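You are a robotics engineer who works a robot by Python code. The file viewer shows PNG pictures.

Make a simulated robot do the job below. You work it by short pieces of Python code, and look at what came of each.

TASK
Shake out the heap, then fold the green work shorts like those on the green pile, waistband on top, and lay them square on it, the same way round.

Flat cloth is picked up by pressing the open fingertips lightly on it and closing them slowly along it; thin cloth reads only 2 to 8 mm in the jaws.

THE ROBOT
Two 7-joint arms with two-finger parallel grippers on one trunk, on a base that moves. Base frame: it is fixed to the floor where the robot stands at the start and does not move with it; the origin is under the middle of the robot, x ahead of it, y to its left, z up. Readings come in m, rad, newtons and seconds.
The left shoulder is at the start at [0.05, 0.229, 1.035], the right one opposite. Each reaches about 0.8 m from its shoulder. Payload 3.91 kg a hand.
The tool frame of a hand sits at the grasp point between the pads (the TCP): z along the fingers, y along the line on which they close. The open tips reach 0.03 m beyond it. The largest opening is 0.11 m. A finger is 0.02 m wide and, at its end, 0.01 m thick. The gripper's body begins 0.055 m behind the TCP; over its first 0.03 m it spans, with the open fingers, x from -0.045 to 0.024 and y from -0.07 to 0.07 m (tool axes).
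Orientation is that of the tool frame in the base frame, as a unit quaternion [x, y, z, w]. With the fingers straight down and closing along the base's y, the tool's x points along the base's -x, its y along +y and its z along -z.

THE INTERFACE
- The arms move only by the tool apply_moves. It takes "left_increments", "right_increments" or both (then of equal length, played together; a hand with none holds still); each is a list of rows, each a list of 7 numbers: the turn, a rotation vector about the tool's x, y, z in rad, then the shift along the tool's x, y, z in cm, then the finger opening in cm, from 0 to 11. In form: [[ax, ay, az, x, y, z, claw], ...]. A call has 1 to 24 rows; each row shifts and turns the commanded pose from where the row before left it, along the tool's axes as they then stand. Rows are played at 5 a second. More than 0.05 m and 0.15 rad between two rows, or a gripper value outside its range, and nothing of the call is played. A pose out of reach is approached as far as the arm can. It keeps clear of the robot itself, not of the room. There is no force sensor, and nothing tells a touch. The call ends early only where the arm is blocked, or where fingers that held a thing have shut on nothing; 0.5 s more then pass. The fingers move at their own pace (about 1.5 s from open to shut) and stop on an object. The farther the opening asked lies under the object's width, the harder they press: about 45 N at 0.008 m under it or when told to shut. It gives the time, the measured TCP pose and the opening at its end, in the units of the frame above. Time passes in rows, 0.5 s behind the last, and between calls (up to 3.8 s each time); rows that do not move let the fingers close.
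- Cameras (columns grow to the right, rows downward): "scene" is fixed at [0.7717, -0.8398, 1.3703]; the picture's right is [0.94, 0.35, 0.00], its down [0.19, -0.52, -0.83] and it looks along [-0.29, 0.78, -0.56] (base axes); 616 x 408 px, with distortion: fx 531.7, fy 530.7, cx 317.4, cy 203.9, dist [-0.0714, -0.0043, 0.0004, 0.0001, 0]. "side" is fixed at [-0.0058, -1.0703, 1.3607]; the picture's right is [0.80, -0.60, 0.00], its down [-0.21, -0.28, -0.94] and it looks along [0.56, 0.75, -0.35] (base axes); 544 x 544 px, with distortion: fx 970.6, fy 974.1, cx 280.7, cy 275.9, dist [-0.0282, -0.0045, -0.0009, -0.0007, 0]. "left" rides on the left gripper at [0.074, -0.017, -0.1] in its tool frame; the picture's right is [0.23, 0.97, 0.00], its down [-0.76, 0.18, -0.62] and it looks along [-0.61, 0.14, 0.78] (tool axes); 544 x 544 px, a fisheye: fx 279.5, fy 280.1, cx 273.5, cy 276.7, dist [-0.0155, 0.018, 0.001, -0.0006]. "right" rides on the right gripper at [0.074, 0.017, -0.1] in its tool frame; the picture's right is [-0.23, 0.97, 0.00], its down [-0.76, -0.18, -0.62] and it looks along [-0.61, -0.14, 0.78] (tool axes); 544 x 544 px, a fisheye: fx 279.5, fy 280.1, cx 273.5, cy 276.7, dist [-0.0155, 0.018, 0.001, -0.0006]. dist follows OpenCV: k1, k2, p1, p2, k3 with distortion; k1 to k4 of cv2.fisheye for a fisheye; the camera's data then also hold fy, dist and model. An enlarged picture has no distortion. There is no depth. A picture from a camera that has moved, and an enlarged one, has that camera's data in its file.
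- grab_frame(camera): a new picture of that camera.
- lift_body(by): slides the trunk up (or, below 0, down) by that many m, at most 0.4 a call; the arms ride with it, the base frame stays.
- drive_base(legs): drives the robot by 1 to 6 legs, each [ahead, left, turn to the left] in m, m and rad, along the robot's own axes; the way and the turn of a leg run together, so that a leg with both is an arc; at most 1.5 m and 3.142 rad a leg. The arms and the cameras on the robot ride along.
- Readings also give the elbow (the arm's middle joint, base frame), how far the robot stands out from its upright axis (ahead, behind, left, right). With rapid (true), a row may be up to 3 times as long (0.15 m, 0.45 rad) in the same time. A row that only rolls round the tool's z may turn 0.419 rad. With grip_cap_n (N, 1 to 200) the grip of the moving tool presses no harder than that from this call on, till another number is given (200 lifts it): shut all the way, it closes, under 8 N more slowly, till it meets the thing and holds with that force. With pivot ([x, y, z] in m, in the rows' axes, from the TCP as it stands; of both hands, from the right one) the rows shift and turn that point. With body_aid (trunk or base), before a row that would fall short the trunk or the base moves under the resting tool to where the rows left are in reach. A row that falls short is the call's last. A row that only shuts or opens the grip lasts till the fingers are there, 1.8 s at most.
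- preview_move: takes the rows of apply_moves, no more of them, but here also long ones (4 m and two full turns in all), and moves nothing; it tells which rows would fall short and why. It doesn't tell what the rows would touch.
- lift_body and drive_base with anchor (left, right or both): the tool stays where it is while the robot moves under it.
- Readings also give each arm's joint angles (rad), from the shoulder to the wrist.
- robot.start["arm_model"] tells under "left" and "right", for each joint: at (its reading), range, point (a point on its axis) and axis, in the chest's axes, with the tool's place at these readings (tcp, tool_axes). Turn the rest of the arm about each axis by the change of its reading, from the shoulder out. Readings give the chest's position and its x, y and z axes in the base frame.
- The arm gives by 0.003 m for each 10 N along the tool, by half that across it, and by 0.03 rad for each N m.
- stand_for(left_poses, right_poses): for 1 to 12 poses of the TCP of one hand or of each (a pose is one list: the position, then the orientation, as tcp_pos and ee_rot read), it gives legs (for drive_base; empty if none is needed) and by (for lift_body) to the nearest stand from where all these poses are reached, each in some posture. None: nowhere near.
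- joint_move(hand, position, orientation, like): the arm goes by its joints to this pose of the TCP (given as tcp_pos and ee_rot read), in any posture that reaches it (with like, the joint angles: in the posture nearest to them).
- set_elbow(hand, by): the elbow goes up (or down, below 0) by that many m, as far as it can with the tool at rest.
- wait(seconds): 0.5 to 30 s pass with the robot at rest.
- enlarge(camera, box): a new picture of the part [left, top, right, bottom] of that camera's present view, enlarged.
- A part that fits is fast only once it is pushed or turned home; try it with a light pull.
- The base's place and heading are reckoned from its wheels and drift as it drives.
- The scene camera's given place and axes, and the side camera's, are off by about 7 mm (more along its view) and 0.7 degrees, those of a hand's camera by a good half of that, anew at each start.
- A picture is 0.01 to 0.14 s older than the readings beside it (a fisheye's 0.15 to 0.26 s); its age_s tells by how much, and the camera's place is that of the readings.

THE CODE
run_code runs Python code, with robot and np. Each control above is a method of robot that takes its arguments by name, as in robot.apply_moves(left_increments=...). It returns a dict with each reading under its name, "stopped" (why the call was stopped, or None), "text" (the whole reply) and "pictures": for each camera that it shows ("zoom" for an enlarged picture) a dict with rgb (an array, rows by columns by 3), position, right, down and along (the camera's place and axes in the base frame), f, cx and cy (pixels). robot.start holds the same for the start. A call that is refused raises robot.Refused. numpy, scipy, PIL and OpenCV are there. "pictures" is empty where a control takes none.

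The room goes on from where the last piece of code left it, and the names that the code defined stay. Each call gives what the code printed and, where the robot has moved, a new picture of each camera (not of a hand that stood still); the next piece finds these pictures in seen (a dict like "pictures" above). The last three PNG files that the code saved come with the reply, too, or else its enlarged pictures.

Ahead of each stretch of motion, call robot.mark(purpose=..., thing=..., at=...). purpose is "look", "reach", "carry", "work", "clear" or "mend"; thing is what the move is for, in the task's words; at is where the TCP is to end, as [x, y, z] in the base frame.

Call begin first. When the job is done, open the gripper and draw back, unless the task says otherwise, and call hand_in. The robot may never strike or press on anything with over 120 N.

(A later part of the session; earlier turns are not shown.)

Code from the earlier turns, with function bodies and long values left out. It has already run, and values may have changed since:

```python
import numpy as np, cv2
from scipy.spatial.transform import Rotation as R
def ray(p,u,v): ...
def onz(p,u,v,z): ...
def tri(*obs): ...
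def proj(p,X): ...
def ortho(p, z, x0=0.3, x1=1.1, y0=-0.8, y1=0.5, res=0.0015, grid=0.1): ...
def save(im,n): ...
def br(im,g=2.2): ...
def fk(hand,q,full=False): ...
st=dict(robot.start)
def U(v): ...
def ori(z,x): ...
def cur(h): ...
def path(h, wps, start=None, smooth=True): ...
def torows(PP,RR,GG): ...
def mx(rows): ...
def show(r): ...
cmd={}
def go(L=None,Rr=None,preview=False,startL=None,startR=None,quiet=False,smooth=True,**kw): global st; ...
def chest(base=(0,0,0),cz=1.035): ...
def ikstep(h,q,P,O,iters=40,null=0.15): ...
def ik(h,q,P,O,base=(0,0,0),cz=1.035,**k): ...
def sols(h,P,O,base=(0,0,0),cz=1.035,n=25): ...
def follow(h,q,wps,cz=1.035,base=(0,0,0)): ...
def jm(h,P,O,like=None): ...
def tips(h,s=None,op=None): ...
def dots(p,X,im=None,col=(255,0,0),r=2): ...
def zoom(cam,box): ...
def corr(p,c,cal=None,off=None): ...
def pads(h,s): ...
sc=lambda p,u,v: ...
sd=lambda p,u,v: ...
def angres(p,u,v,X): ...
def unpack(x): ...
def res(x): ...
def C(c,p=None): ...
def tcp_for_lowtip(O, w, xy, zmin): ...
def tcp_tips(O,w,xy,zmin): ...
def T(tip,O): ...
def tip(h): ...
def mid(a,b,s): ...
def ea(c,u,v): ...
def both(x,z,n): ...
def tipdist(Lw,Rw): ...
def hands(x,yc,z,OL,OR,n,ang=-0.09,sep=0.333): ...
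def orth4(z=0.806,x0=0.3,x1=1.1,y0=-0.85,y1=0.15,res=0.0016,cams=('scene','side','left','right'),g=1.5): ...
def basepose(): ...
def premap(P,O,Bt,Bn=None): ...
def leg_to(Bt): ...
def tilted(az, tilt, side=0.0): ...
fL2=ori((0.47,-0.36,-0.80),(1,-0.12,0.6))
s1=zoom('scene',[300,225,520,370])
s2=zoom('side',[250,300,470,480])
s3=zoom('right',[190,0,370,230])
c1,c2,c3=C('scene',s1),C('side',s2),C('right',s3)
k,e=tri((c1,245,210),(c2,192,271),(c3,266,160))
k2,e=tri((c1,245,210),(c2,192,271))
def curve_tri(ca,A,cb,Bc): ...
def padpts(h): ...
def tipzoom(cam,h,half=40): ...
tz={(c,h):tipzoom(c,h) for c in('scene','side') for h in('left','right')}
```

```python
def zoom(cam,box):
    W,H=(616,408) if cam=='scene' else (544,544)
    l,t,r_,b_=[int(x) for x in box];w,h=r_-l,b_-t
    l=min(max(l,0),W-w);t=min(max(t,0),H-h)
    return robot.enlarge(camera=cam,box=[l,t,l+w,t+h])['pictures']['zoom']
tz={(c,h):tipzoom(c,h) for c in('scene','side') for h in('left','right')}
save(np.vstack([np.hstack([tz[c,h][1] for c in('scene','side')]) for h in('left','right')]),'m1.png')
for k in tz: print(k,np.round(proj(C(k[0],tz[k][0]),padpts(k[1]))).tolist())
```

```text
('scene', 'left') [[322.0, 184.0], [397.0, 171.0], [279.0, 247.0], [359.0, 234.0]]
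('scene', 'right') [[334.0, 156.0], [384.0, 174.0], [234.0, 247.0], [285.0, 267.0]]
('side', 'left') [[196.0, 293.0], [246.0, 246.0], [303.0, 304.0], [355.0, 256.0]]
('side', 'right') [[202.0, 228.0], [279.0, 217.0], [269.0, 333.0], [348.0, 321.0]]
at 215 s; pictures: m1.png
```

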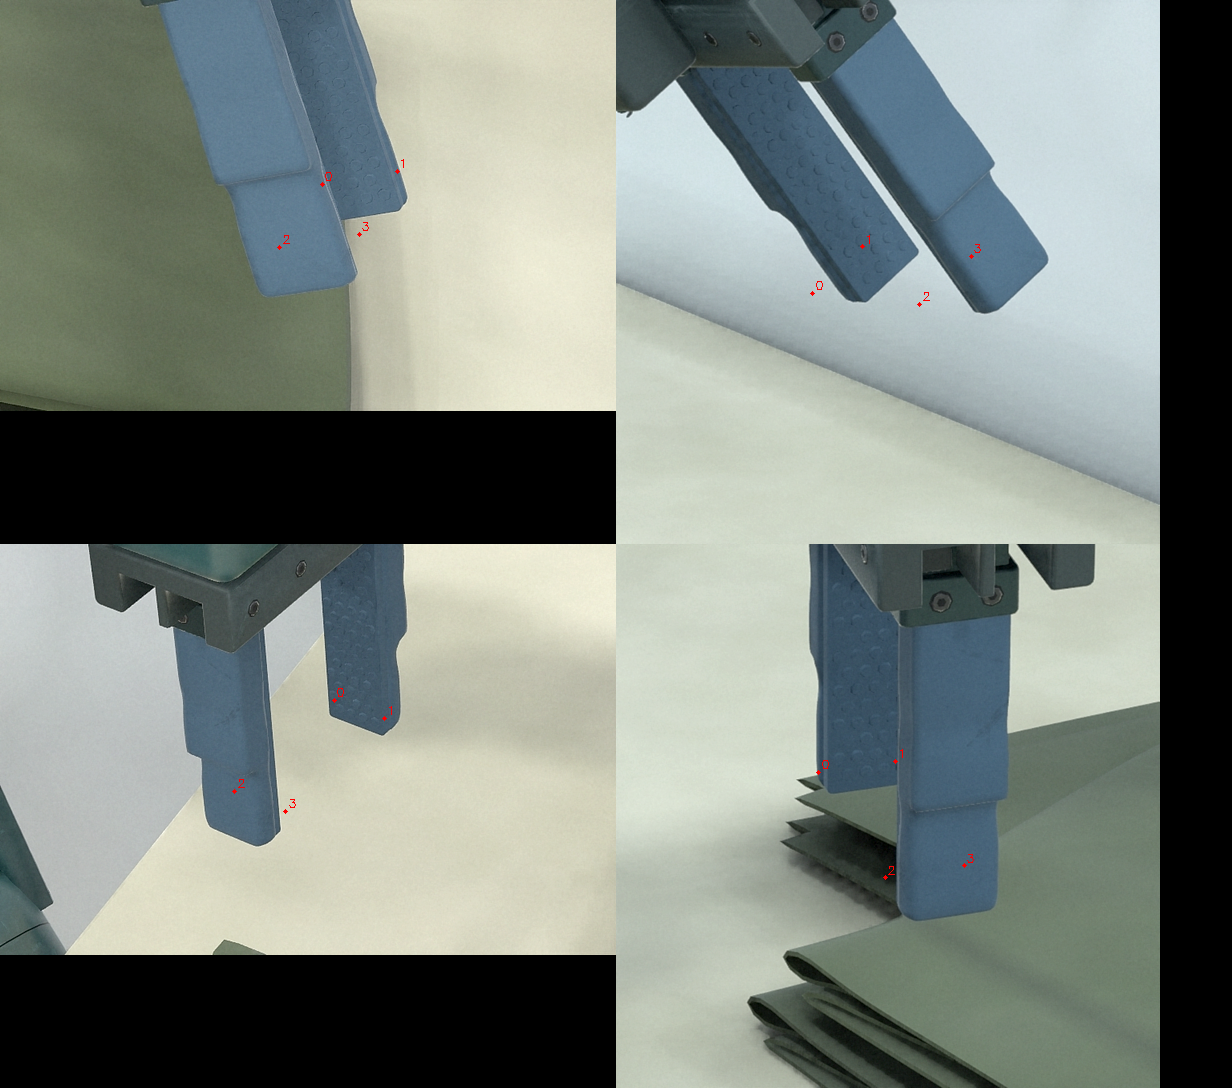

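```python
XL,e=tri((C('scene',tz['scene','left'][0]),402,210),(C('side',tz['side','left'][0]),302,252));offL=XL-padpts('left')[1];print(offL,e)
XR,e=tri((C('scene',tz['scene','right'][0]),331,170),(C('side',tz['side','right'][0]),213,249));offR=XR-padpts('right')[0];print(offR,e)
```

```text
[-0.0005 -0.0191  0.0032] [0.0007, 0.0007]
[ 0.0003 -0.0034 -0.0036] [0.0005, 0.0005]
at 215 s; pictures: none, as the robot has not moved
```

```python
def toldL(p): return np.array(p,float)+[0,0.013+0.006*(p[0]-0.6)/0.27,-0.002]
def toldR(p): return np.array(p,float)+[0,0.003,0.003]
pinO=ori((0.15,0.55,-0.82),(1,-0.25,0))
plO=ori((0.05,-0.12,-0.99),(1,-0.35,0))
pin_hi=tcp_tips(pinO,0,(0.592,-0.358),0.85);pin=tcp_tips(pinO,0,(0.592,-0.358),0.807)
Lw=[(T(toldL((0.76,-0.26,0.94)),mid(fL2,plO,0.5)),mid(fL2,plO,0.5),2,6),(T(toldL((0.612,-0.262,0.875)),plO),plO,0,7),(T(toldL((0.612,-0.262,0.816)),plO),plO,0,5)]
Rw=[(pin_hi,pinO,1.5,8),(pin,pinO,0,5),(pin,pinO,0,5)]
robot.mark(purpose='mend',thing='rolled-in side seam of the green work shorts',at=[float(x) for x in Lw[-1][0]])
r=go(Lw,Rw,startL=cmd['left'],startR=cmd['right'],preview=True)
if 'fall short' not in r['text']: 
    r=go(Lw,Rw,startL=cmd['left'],startR=cmd['right'])
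    n1=zoom('left',[120,100,400,380]);n2=zoom('side',[170,320,400,500])
    save(np.hstack([br(n1['rgb'],2.0),br(n2['rgb'],2)]),'m1.png')
```

```text
left rows (18, np.float64(0.045), np.float64(2.83))
right rows (18, np.float64(0.062), np.float64(3.51))
every row is in reach
left rows (18, np.float64(0.045), np.float64(2.83))
right rows (18, np.float64(0.062), np.float64(3.51))
left err mm [0.2 0.8 1. ] rad 0.007
right err mm [ 0.  -0.1  0.3] rad 0.005
stopped None
time 219.4
left_tcp_pos [0.6107, -0.2443, 0.8447]
left_opening 0.0
left_joint angles [1.885, 0.213, -2.175, 1.922, -1.555, 0.888, 1.742]
left_elbow [0.688, 0.014, 1.1981]
right_tcp_pos [0.5875, -0.3746, 0.8366]
right_opening 0.0
right_joint angles [1.527, 0.848, -1.909, 1.822, -1.147, 0.827, 0.513]
right_elbow [0.312, -0.6132, 1.098]
robot x, y, heading [0.2586, -0.0923, -0.436]
chest position [0.2578, -0.0923, 1.1145]
at 219 s; pictures: scene, right, left, side, m1.png
```

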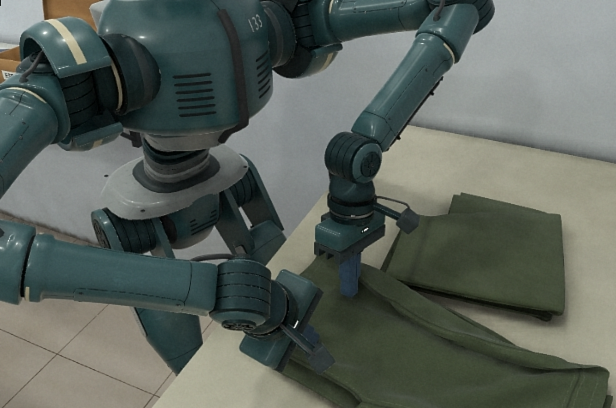

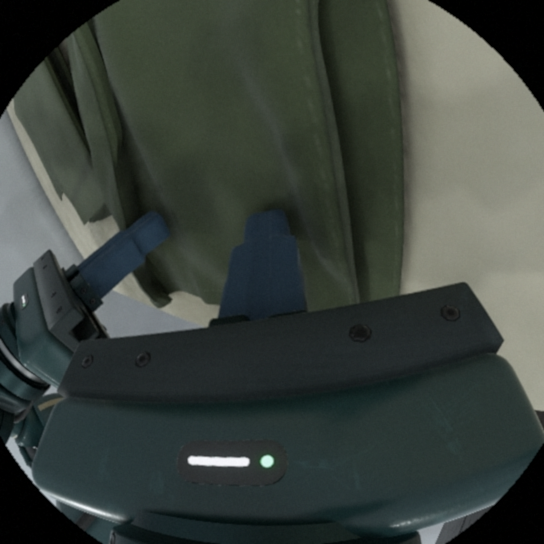

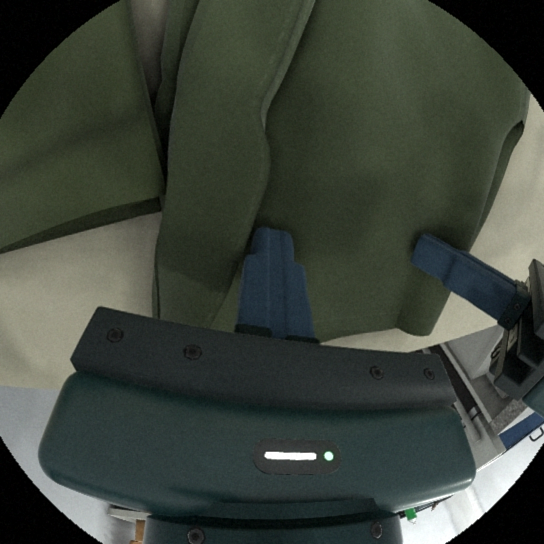

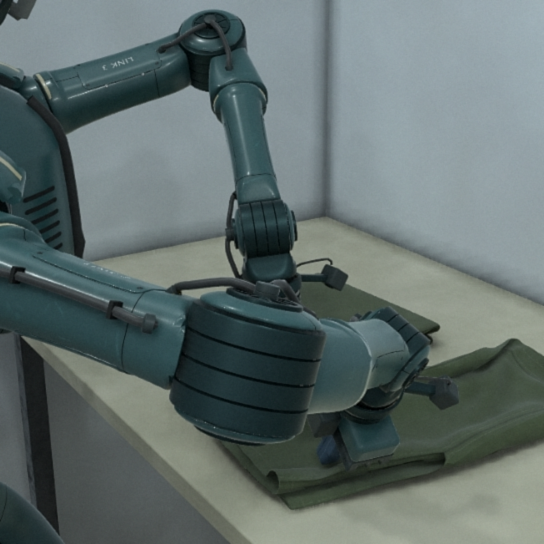

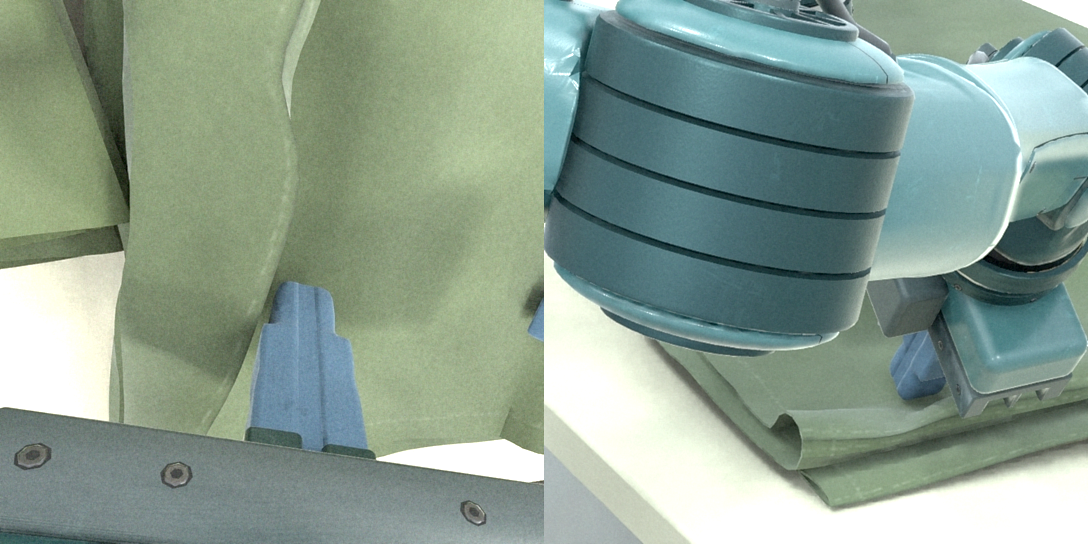

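```python
pin2=pin+[0,0,-0.004]
Lw=[(cmd['left'][0],plO,0,2),(T(toldL((0.616,-0.215,0.818)),plO),plO,0,5),(T(toldL((0.622,-0.178,0.830)),plO),plO,0,4)]
Rw=[(pin2,pinO,0,2),(pin2,pinO,0,9)]
robot.mark(purpose='mend',thing='rolled-in side seam of the green work shorts',at=[float(x) for x in Lw[-1][0]])
r=go(Lw,Rw,startL=cmd['left'],startR=cmd['right'])
n3=zoom('scene',[280,200,560,385]);save(br(n3['rgb'],2),'m2.png')
```

```text
left rows (11, np.float64(0.0), np.float64(1.25))
right rows (11, np.float64(0.0), np.float64(0.26))
left err mm [-0.1  1.3  0.5] rad 0.007
right err mm [ 0.4 -0.1  2.1] rad 0.005
stopped None
time 222.1
left_tcp_pos [0.6204, -0.1596, 0.8582]
left_opening 0.0
left_joint angles [1.953, 0.499, -2.225, 2.175, -1.658, 0.916, 1.721]
left_elbow [0.696, 0.1038, 1.2059]
right_tcp_pos [0.5879, -0.3746, 0.8344]
right_opening 0.0
right_joint angles [1.541, 0.843, -1.932, 1.82, -1.131, 0.813, 0.501]
right_elbow [0.313, -0.6131, 1.1]
robot x, y, heading [0.2586, -0.0923, -0.436]
chest position [0.2575, -0.0925, 1.113]
at 222 s; pictures: scene, left, side, m2.png
```

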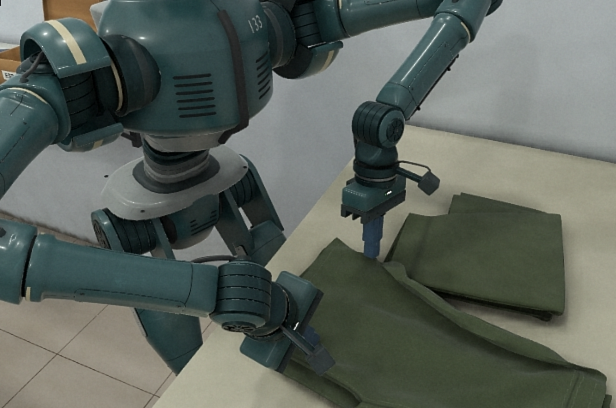

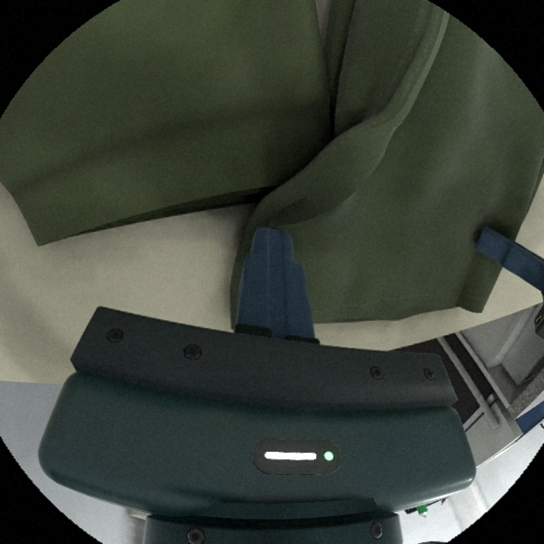

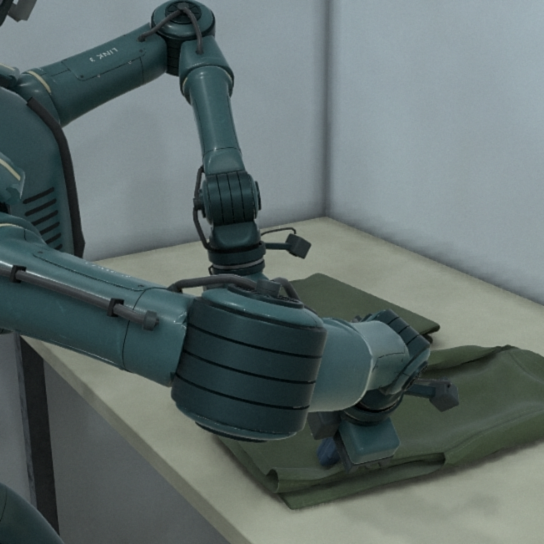

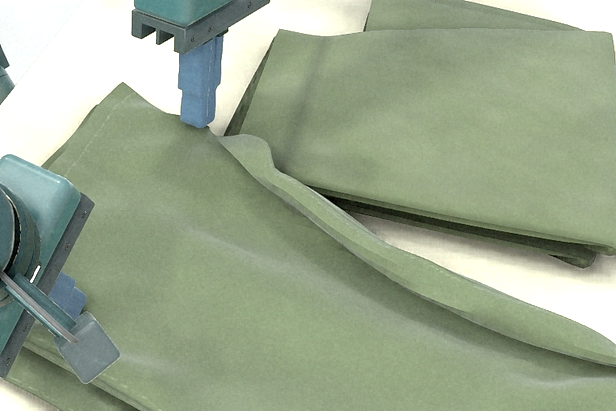

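```python
plO2=ori((0.2,-0.15,-0.97),(1,-0.35,0))
Lw=[(T(toldL((0.640,-0.245,0.832)),plO),plO,0,4),(T(toldL((0.715,-0.292,0.822)),plO2),plO2,0,5),(T(toldL((0.738,-0.250,0.826)),plO2),plO2,0,4),(T(toldL((0.755,-0.212,0.842)),plO2),plO2,0,4)]
robot.mark(purpose='mend',thing='rolled-in side seam of the green work shorts',at=[float(x) for x in Lw[-1][0]])
r=go(Lw,None,startL=cmd['left'],preview=True)
if 'fall short' not in r['text']: r=go(Lw,None,startL=cmd['left'])
n3=zoom('scene',[300,200,616,408]);save(br(n3['rgb'],2),'m2.png')
```

```text
left rows (17, np.float64(0.031), np.float64(2.04))
every row is in reach
left rows (17, np.float64(0.031), np.float64(2.04))
left err mm [0.2 1.3 0.4] rad 0.005
stopped None
time 226.6
left_tcp_pos [0.7492, -0.1898, 0.8695]
left_opening 0.0
left_joint angles [1.922, 0.496, -2.22, 1.813, -1.607, 0.915, 1.403]
left_elbow [0.6991, 0.1019, 1.1992]
right_tcp_pos [0.5879, -0.3745, 0.8343]
right_opening 0.0
right_joint angles [1.541, 0.843, -1.932, 1.819, -1.131, 0.812, 0.501]
right_elbow [0.3129, -0.612, 1.1001]
robot x, y, heading [0.2586, -0.0924, -0.436]
chest position [0.2575, -0.0923, 1.1137]
at 227 s; pictures: scene, left, side, m2.png
```

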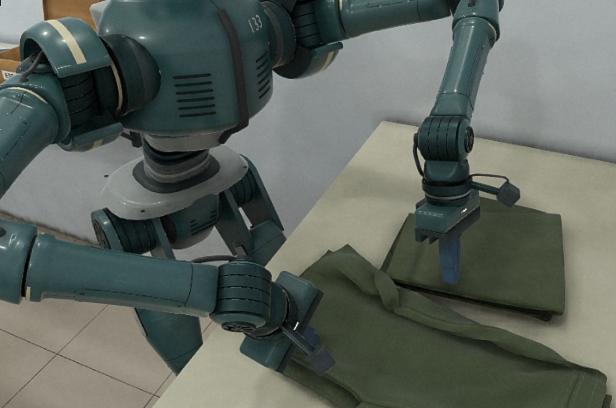

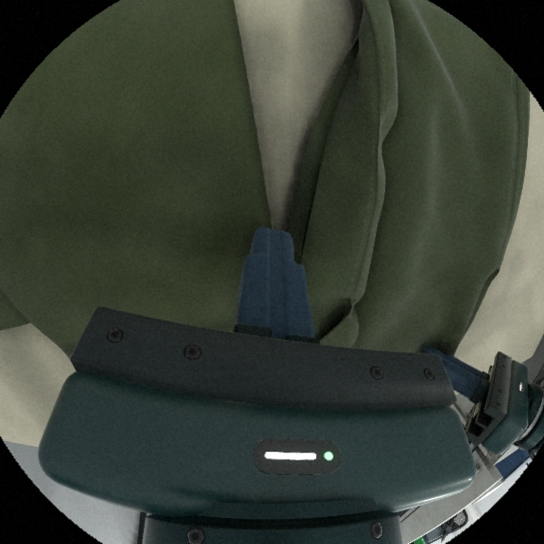

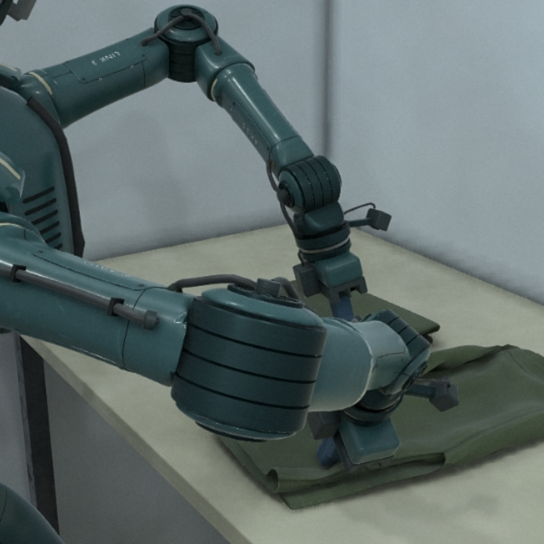

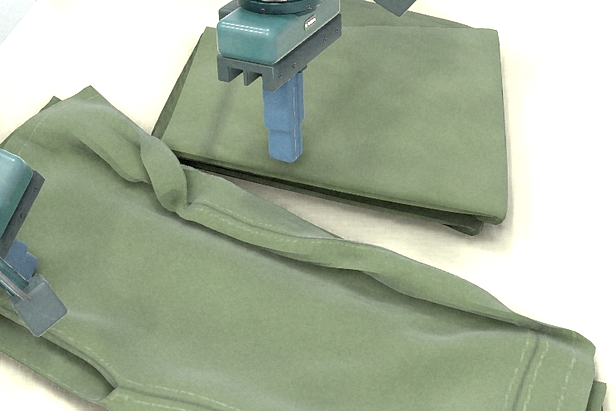

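```python
s1=zoom('scene',[320,235,520,367]);s3=zoom('left',[270,60,520,350])
save(br(s1['rgb'],2),'m1.png');save(br(s3['rgb'],2.2),'m3.png')
o1=ortho(C('scene'),0.822,0.48,1.0,-0.48,-0.1,0.0007,0.05);o2=ortho(C('left'),0.822,0.48,1.0,-0.48,-0.1,0.0007,0.05)
save(br(np.hstack([o1,o2]),2),'o.png')
```

```text
at 227 s; pictures: m1.png, m3.png, o.png
```

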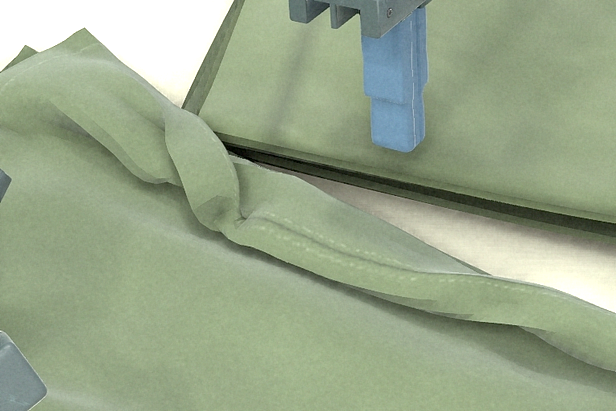

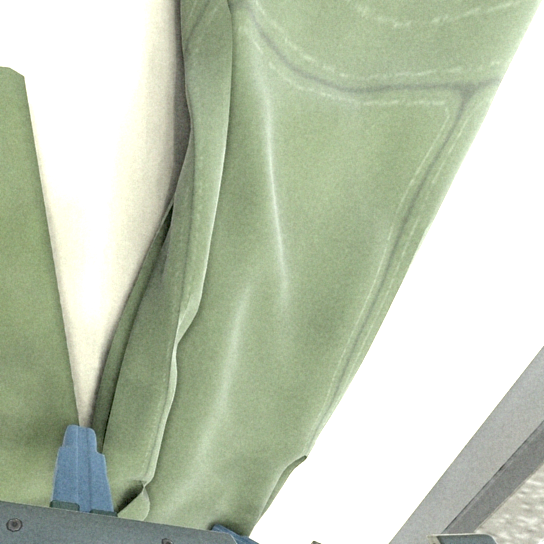

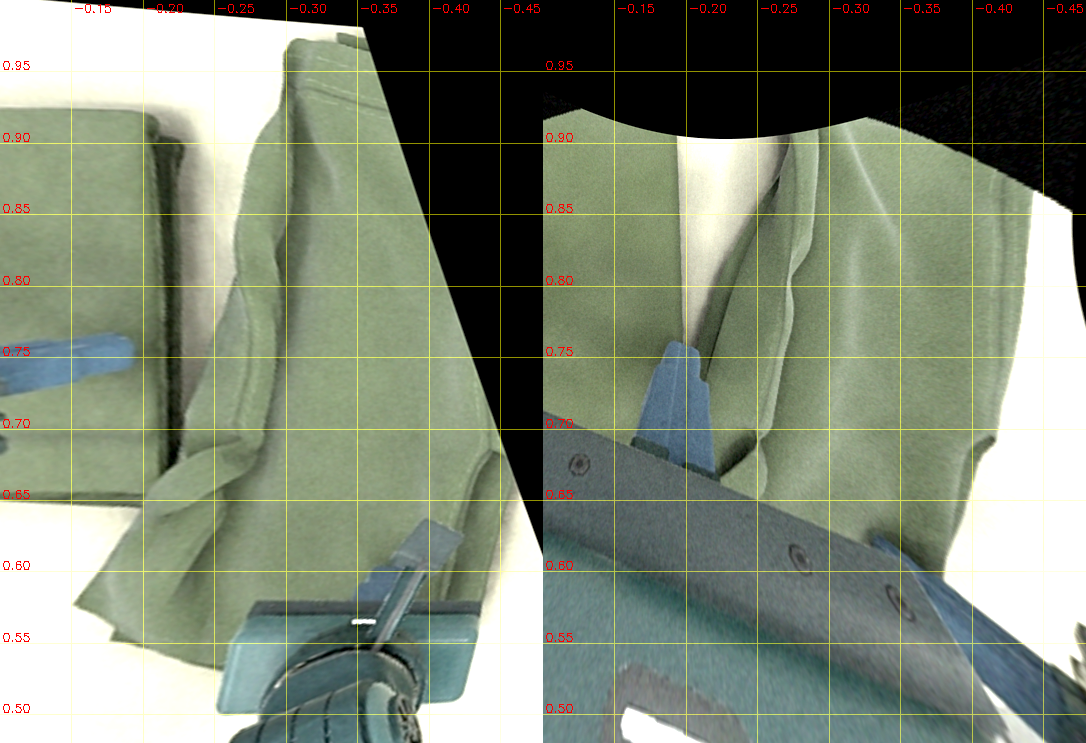

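```python
pO=tilted(-15,4,0)
a1=tcp_tips(pO,0.034,(0.718,-0.252),0.852);a2=tcp_tips(pO,0.034,(0.718,-0.252),0.815)
robot.mark(purpose='mend',thing='rolled-in side seam of the green work shorts',at=[float(x) for x in a2])
Lw=[(a1,pO,3.4,6),(a2,pO,3.4,4)]
r=go(Lw,None,startL=cmd['left'])
n1=zoom('left',[170,140,370,340]);save(br(n1['rgb'],2),'m1.png')
n3=zoom('scene',[340,240,500,345]);save(br(n3['rgb'],2),'m2.png')
```

```text
left rows (10, np.float64(0.033), np.float64(1.87))
left err mm [-0.2  0.3  0.5] rad 0.002
stopped None
time 228.9
left_tcp_pos [0.7158, -0.2512, 0.8461]
left_opening 0.034
left_joint angles [1.806, 0.236, -2.147, 1.55, -1.374, 1.058, 1.384]
left_elbow [0.695, 0.0191, 1.174]
right_tcp_pos [0.5879, -0.3745, 0.8344]
right_opening 0.0
right_joint angles [1.541, 0.843, -1.932, 1.819, -1.131, 0.812, 0.501]
right_elbow [0.3129, -0.612, 1.1001]
robot x, y, heading [0.2586, -0.0923, -0.436]
chest position [0.2574, -0.0924, 1.1137]
at 229 s; pictures: scene, left, side, m1.png, m2.png
```

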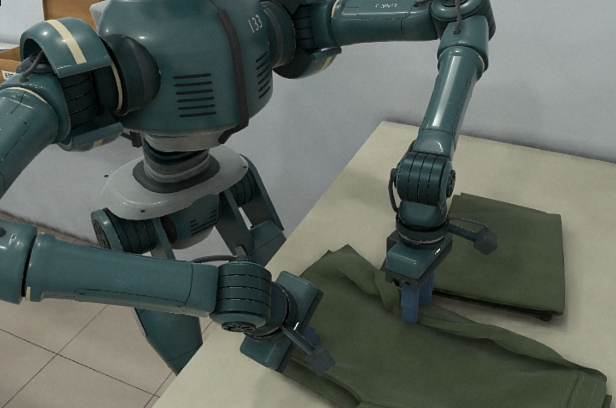

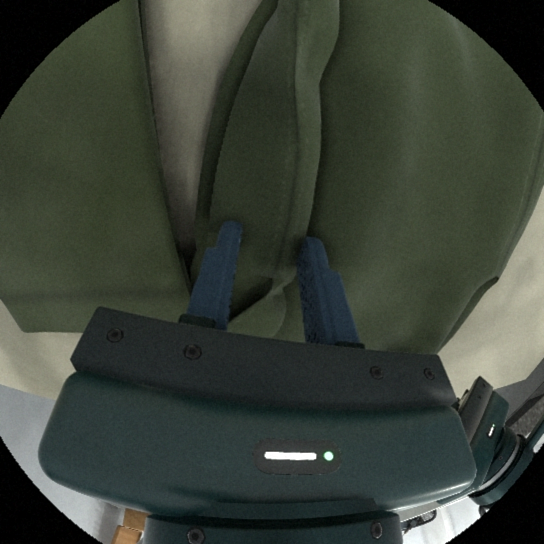

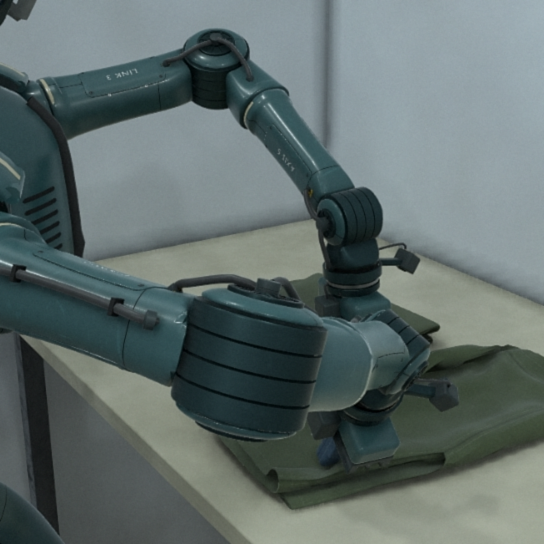

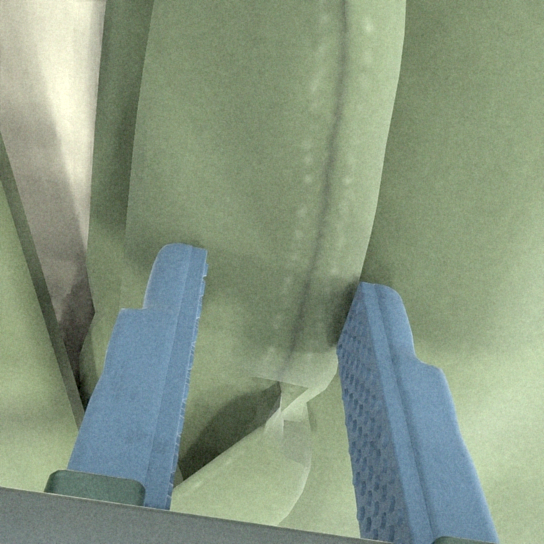

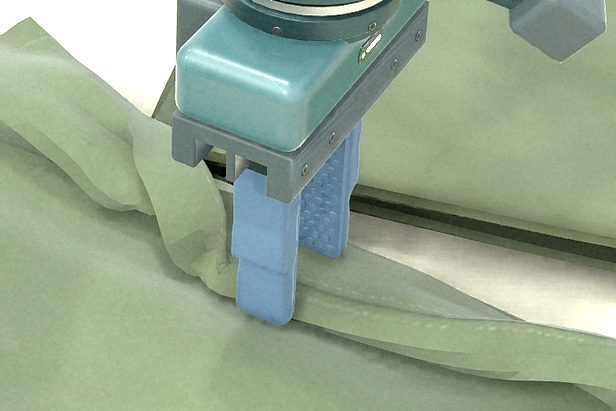

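```python
a3=tcp_tips(pO,0.01,(0.718,-0.254),0.813)
r=go([(a3,pO,1.5,6),(a3,pO,0,1),(a3,pO,0,1)],startL=cmd['left'],quiet=True);print(st['left_opening'])
if st['left_opening']>0.0012:
    r=go([(T((0.722,-0.236,0.852),pO),pO,0,5),(T((0.728,-0.200,0.856),pO),pO,0,4),(T((0.733,-0.180,0.842),pO),pO,0,3)],startL=cmd['left'])
n3=zoom('scene',[300,200,616,408]);save(br(n3['rgb'],2),'m2.png')
```

```text
left err mm [-0.5  0.8  1.7] rad 0.003
0.0019
left rows (12, np.float64(0.0), np.float64(1.11))
left err mm [-0.2  0.3  1.2] rad 0.004
stopped None
time 235.5
left_tcp_pos [0.7308, -0.1792, 0.8731]
left_opening 0.0019
left_joint angles [1.902, 0.471, -2.169, 1.756, -1.41, 1.077, 1.344]
left_elbow [0.6989, 0.093, 1.196]
right_tcp_pos [0.588, -0.3744, 0.8344]
right_opening 0.0
right_joint angles [1.539, 0.843, -1.932, 1.819, -1.131, 0.812, 0.501]
right_elbow [0.3129, -0.612, 1.1001]
robot x, y, heading [0.2586, -0.0923, -0.436]
chest position [0.2574, -0.0923, 1.1138]
at 236 s; pictures: scene, left, side, m2.png
```

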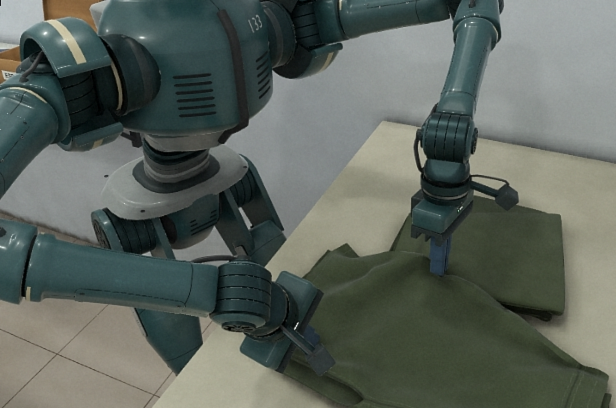

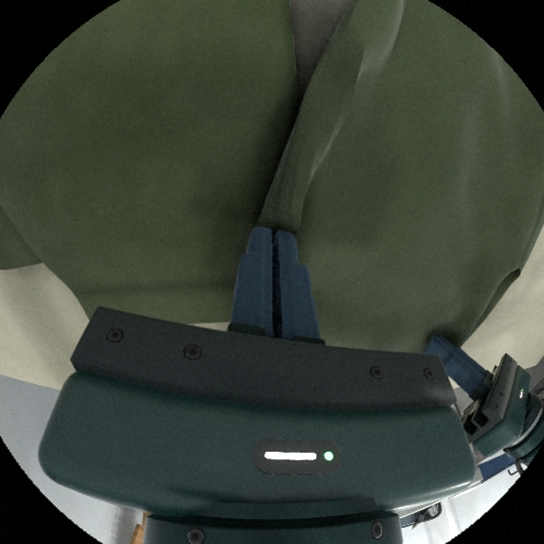

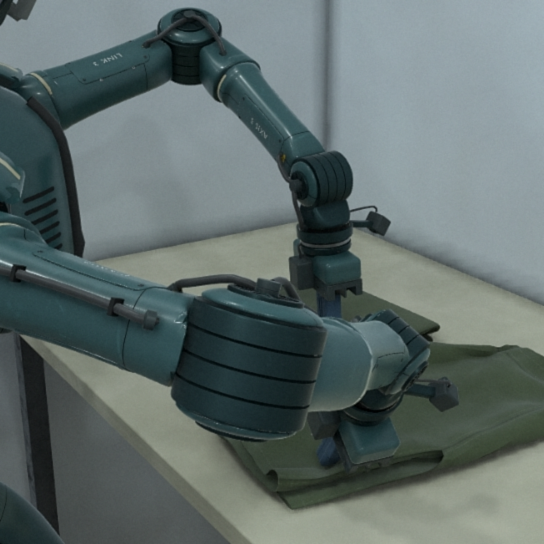

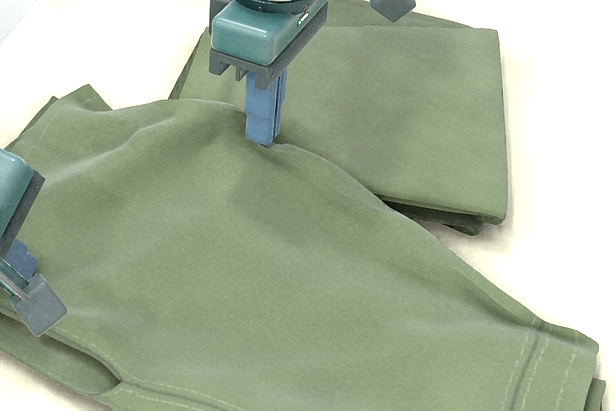

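```python
robot.mark(purpose='clear',thing='green work shorts',at=[0.72,-0.16,0.98])
pl,ol=cmd['left'];pr,orr=cmd['right']
Lw=[(pl,ol,2.2,2),(pl+[0,0.008,0.03],ol,3,3),([0.74,-0.17,1.0],tilted(-20,8,0),5,5)]
Rw=[(pr,orr,0,2),(pr+[0,0,0.03],orr,1,3),([0.60,-0.39,0.99],tilted(-15,5,-15),5,5)]
r=go(Lw,Rw,startL=cmd['left'],startR=cmd['right'])
save(orth4(z=0.812),'o.png')
n3=zoom('scene',[230,200,616,408]);save(br(n3['rgb'],2),'m2.png')
n4=zoom('side',[180,250,544,544]);save(br(n4['rgb'],2),'m3.png')
```

```text
left rows (10, np.float64(0.022), np.float64(2.47))
right rows (10, np.float64(0.071), np.float64(3.42))
left err mm [0.4 1.1 0.5] rad 0.002
right err mm [-0.5  0.   0.5] rad 0.006
stopped None
time 238.4
left_tcp_pos [0.7404, -0.1689, 1.0005]
left_opening 0.05
left_joint angles [2.138, 0.562, -2.056, 1.794, -1.265, 1.274, 1.18]
left_elbow [0.676, 0.132, 1.2521]
right_tcp_pos [0.5995, -0.39, 0.9905]
right_opening 0.05
right_joint angles [1.998, 0.761, -1.906, 1.908, -1.196, 1.189, 0.887]
right_elbow [0.32, -0.595, 1.2061]
robot x, y, heading [0.2586, -0.0923, -0.436]
chest position [0.2577, -0.0924, 1.1136]
at 238 s; pictures: scene, right, left, side, o.png, m2.png, m3.png
```

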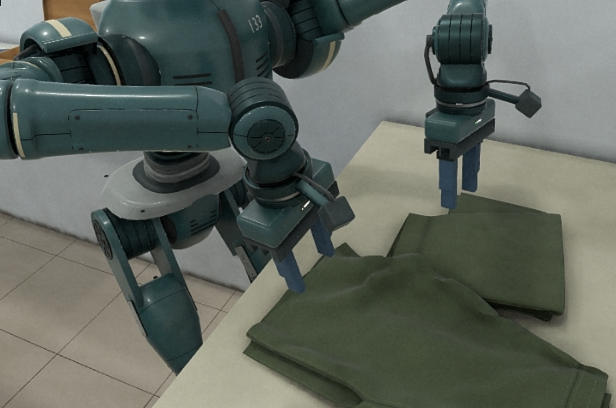

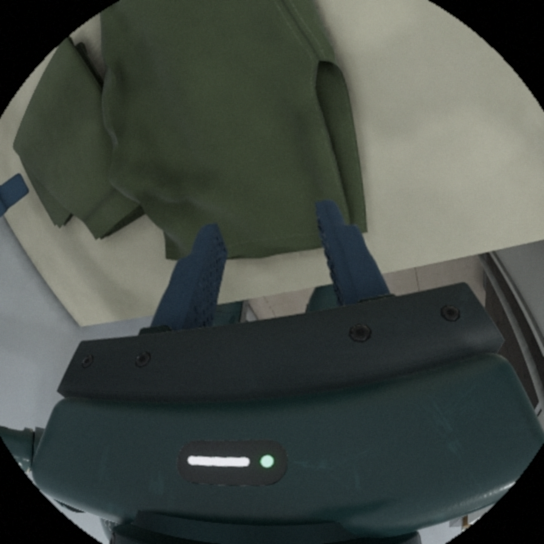

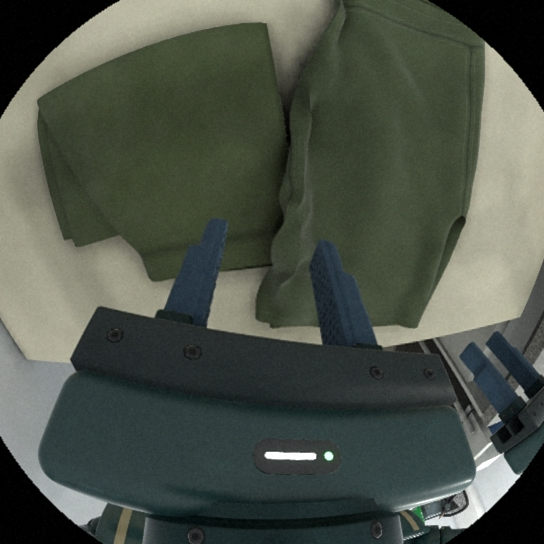

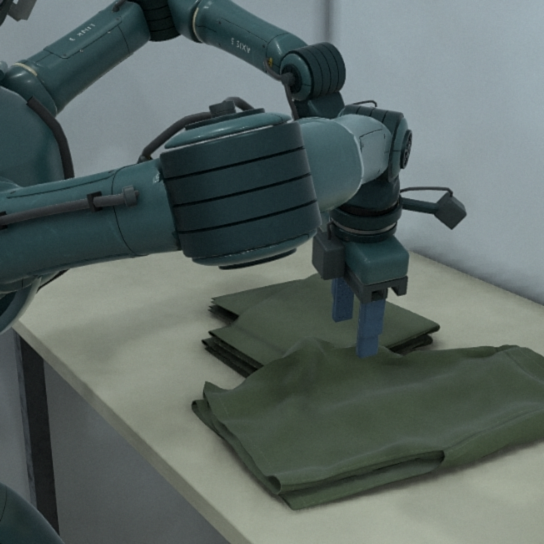

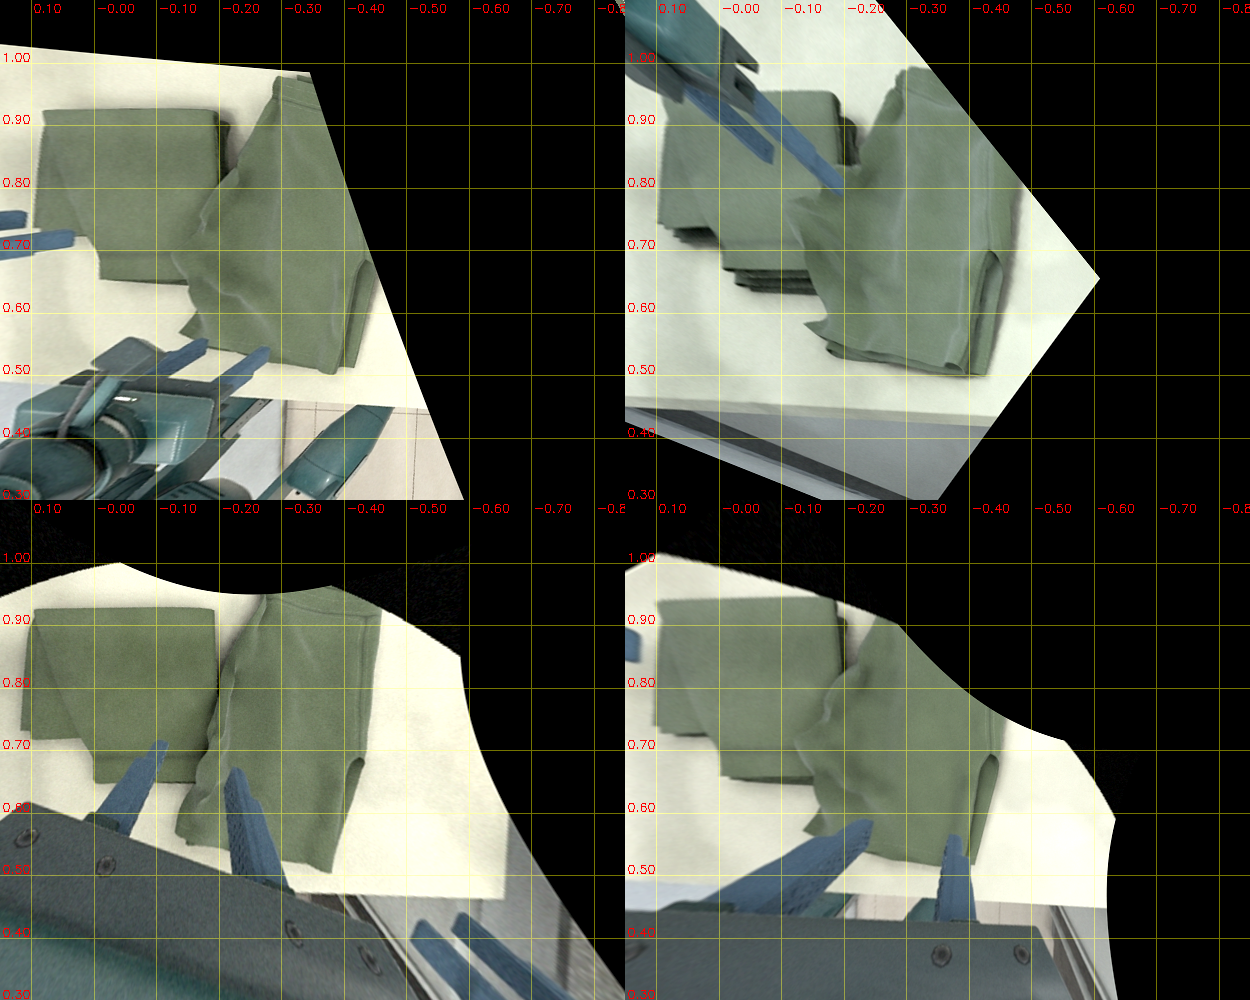

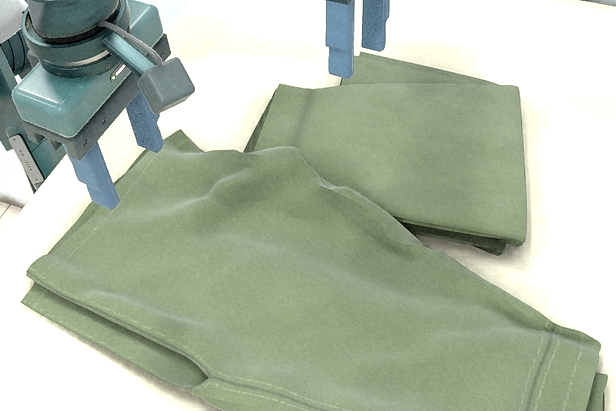

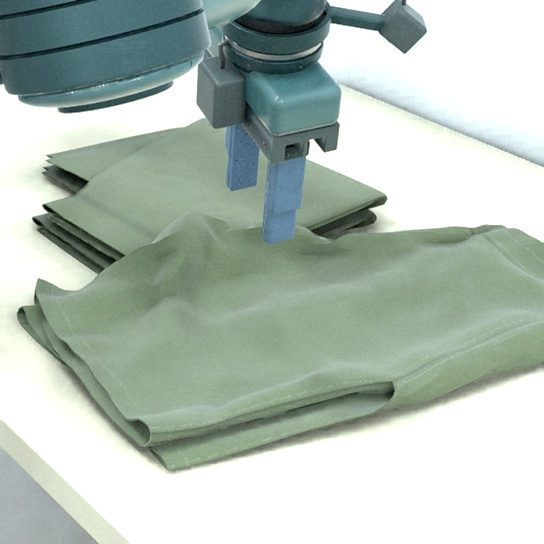

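```python
def Oe(h,az,fwd,inw=0.0):
    # closing along azimuth az (deg), camera outward, fingers tilted forward by fwd and inward by inw
    s=1 if h=='left' else -1
    return R.from_euler('z',az,degrees=True)*R.from_euler('y',-fwd,degrees=True)*R.from_euler('x',-s*inw,degrees=True)*ori((0,0,-1),(0,s,0))
print(Oe('left',0,20,10).apply([0,0,1]),Oe('right',0,20,10).apply([0,0,1]))
d1=zoom('side',[175,370,325,520]);d2=zoom('scene',[235,235,400,375])
save(br(d1['rgb'],2),'m1.png');save(br(d2['rgb'],2),'m2.png')
B4=(0.12,-0.30,-0.10)
for nm,l,r_,f in [('hem',(0.565,-0.19,0.80),(0.535,-0.365,0.80),4),('pull',(0.46,-0.25,0.84),(0.44,-0.425,0.84),0),('end',(0.80,-0.27,0.84),(0.79,-0.445,0.84),25)]:
    for h,p_ in(('left',l),('right',r_)):
        O=Oe(h,-7,f);q0=list(st[h+'_joint angles']);q0[6]=2.3
        q,ep,er,pts=ik(h,q0,T(p_,O),O,B4,1.113);print(nm,h,np.round(q,2),round(ep,3),round(er,2),'el',np.round(pts[3],2))
```

```text
[ 0.3368 -0.1736 -0.9254] [ 0.3368  0.1736 -0.9254]
hem left [ 1.68  0.67 -2.02  1.91 -1.68  1.16  2.8 ] 0.0 0.0 el [0.46 0.08 1.13]
hem right [ 1.66  0.28 -1.97  1.76 -1.63  1.18  3.  ] 0.0 0.08 el [ 0.44 -0.63  1.13]
pull left [ 2.02  0.39 -2.22  2.16 -1.45  0.97  3.  ] 0.0 0.14 el [ 0.47 -0.    1.23]
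pull right [ 1.84  0.53 -2.04  2.18 -1.57  1.17  3.  ] 0.0 0.19 el [ 0.4  -0.7   1.18]
end left [ 1.6   0.24 -1.91  1.03 -1.71  1.    2.45] 0.0 0.0 el [ 0.5  -0.05  1.12]
end right [ 1.57  0.16 -1.87  0.92 -1.73  1.03  2.47] 0.0 0.0 el [ 0.45 -0.59  1.11]
at 238 s; pictures: m1.png, m2.png
```

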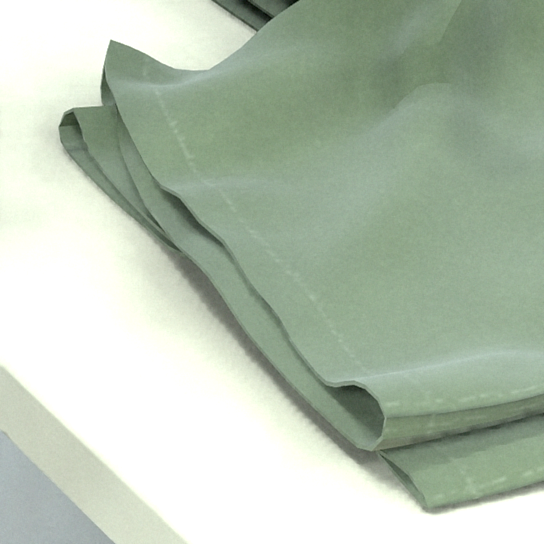

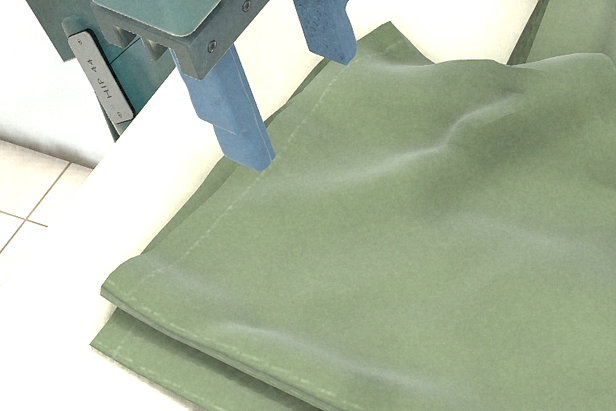

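```python
c1,c2=C('side',d1),C('scene',d2)
print('low inner',tri((c1,427,512),(c2,91,346)),'top inner',tri((c1,383,420),(c2,101,292)),'top outer',tri((c1,111,41),(c2,389,22)),'low outer',onz(c1,62,130,0.806))
print('low hem line',[np.round(onz(c1,u,v,0.803),3) for u,v in[(62,145),(120,205),(180,255),(260,355),(365,447)]])
def Oe(h,az,fwd,inw=15.0):
    # closing along azimuth az (deg), camera inward, fingers tilted forward by fwd and inward by inw
    s=1 if h=='left' else -1
    return R.from_euler('z',az,degrees=True)*R.from_euler('y',-fwd,degrees=True)*R.from_euler('x',-s*inw,degrees=True)*ori((0,0,-1),(0,-s,0))
for nm,l,r_,f in [('hem',(0.555,-0.19,0.80),(0.53,-0.365,0.80),4),('pull',(0.46,-0.25,0.84),(0.44,-0.425,0.84),0),('end',(0.80,-0.27,0.84),(0.79,-0.445,0.84),25)]:
    for h,p_ in(('left',l),('right',r_)):
        O=Oe(h,-7,f);q0=list(st[h+'_joint angles']);q0[6]=0
        q,ep,er,pts=ik(h,q0,T(p_,O),O,B4,1.113);print(nm,h,np.round(q,2),round(ep,3),round(er,2),'el',np.round(pts[3],2))
OL,OR=Oe('left',-8,4),Oe('right',-8,4)
pl_,ol_=premap(T((0.555,-0.18,0.91),OL),OL,B4);pr_,or_=premap(T((0.53,-0.37,0.91),OR),OR,B4);print(pl_,pr_,leg_to(B4))
Lw=[(pl_,ol_,5,15)];Rw=[(pr_,or_,5,15)]
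r=go(Lw,Rw,startL=cmd['left'],startR=cmd['right'],preview=True)
```

```text
low inner (array([ 0.509 , -0.4101,  0.7996]), [0.0019, 0.0019]) top inner (array([ 0.5075, -0.3928,  0.8197]), [0.0005, 0.0005]) top outer (array([ 0.5734, -0.1492,  0.8207]), [0.0009, 0.0009]) low outer [ 0.5394 -0.1723  0.806 ]
low hem line [array([ 0.537, -0.176,  0.803]), array([ 0.53 , -0.222,  0.803]), array([ 0.528, -0.26 ,  0.803]), array([ 0.515, -0.323,  0.803]), array([ 0.511, -0.381,  0.803])]
hem left [ 1.59  0.87 -1.93  1.96 -1.62  0.98 -0.53] 0.0 0.0 el [0.43 0.13 1.11]
hem right [ 1.58  0.49 -1.91  1.88 -1.71  0.98 -0.13] 0.0 0.0 el [ 0.42 -0.69  1.11]
pull left [ 1.7   0.74 -1.94  2.23 -1.63  1.03 -0.12] 0.0 0.0 el [0.45 0.09 1.14]
pull right [ 1.66  0.79 -1.9   2.26 -1.67  1.07 -0.09] 0.0 0.0 el [ 0.36 -0.76  1.13]
end left [ 1.54  0.38 -1.81  1.06 -1.53  0.84 -0.94] 0.0 0.0 el [ 0.5  -0.01  1.1 ]
end right [ 1.52  0.31 -1.77  1.   -1.59  0.87 -0.87] 0.0 0.0 el [ 0.44 -0.64  1.09]
[ 0.7106 -0.1146  0.9389] [ 0.6172 -0.2995  0.9389] [-0.07902386256643734, -0.23810583134066896, 0.33599999999999997]
left rows (15, np.float64(0.114), np.float64(0.58))
right rows (15, np.float64(0.092), np.float64(0.7))
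every row is in reach
at 238 s; pictures: scene, side
```

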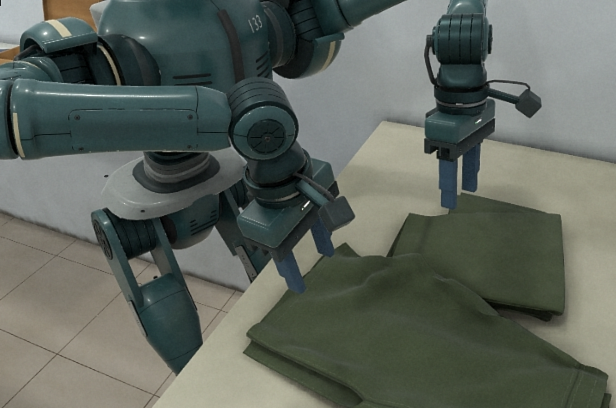

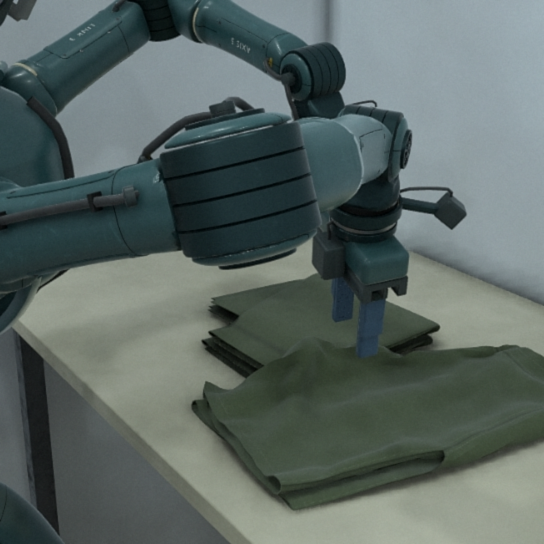

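```python
robot.mark(purpose='reach',thing='leg hems of the green work shorts',at=[0.53,-0.37,0.94])
r=go(Lw,Rw,startL=cmd['left'],startR=cmd['right'],quiet=True)
r=robot.drive_base(legs=[leg_to(B4)]);st.update(r);show(r)
save(orth4(z=0.808,x0=0.4,x1=0.8,y0=-0.52,y1=-0.05,res=0.0008),'o.png')
```

```text
left err mm [0.3 0.4 0.3] rad 0.008
right err mm [-0.  -0.4 -0. ] rad 0.004
stopped None
time 244.6
left_tcp_pos [0.5531, -0.1723, 0.9393]
left_opening 0.05
left_joint angles [1.92, 0.925, -1.965, 2.018, -1.337, 1.126, -0.616]
left_elbow [0.403, 0.1369, 1.1749]
right_tcp_pos [0.5267, -0.3786, 0.9389]
right_opening 0.05
right_joint angles [1.826, 0.534, -1.834, 1.946, -1.44, 1.098, -0.164]
right_elbow [0.4019, -0.7019, 1.178]
robot x, y, heading [0.1192, -0.3072, -0.093]
chest position [0.1191, -0.3035, 1.1137]
at 245 s; pictures: scene, right, left, side, o.png
```

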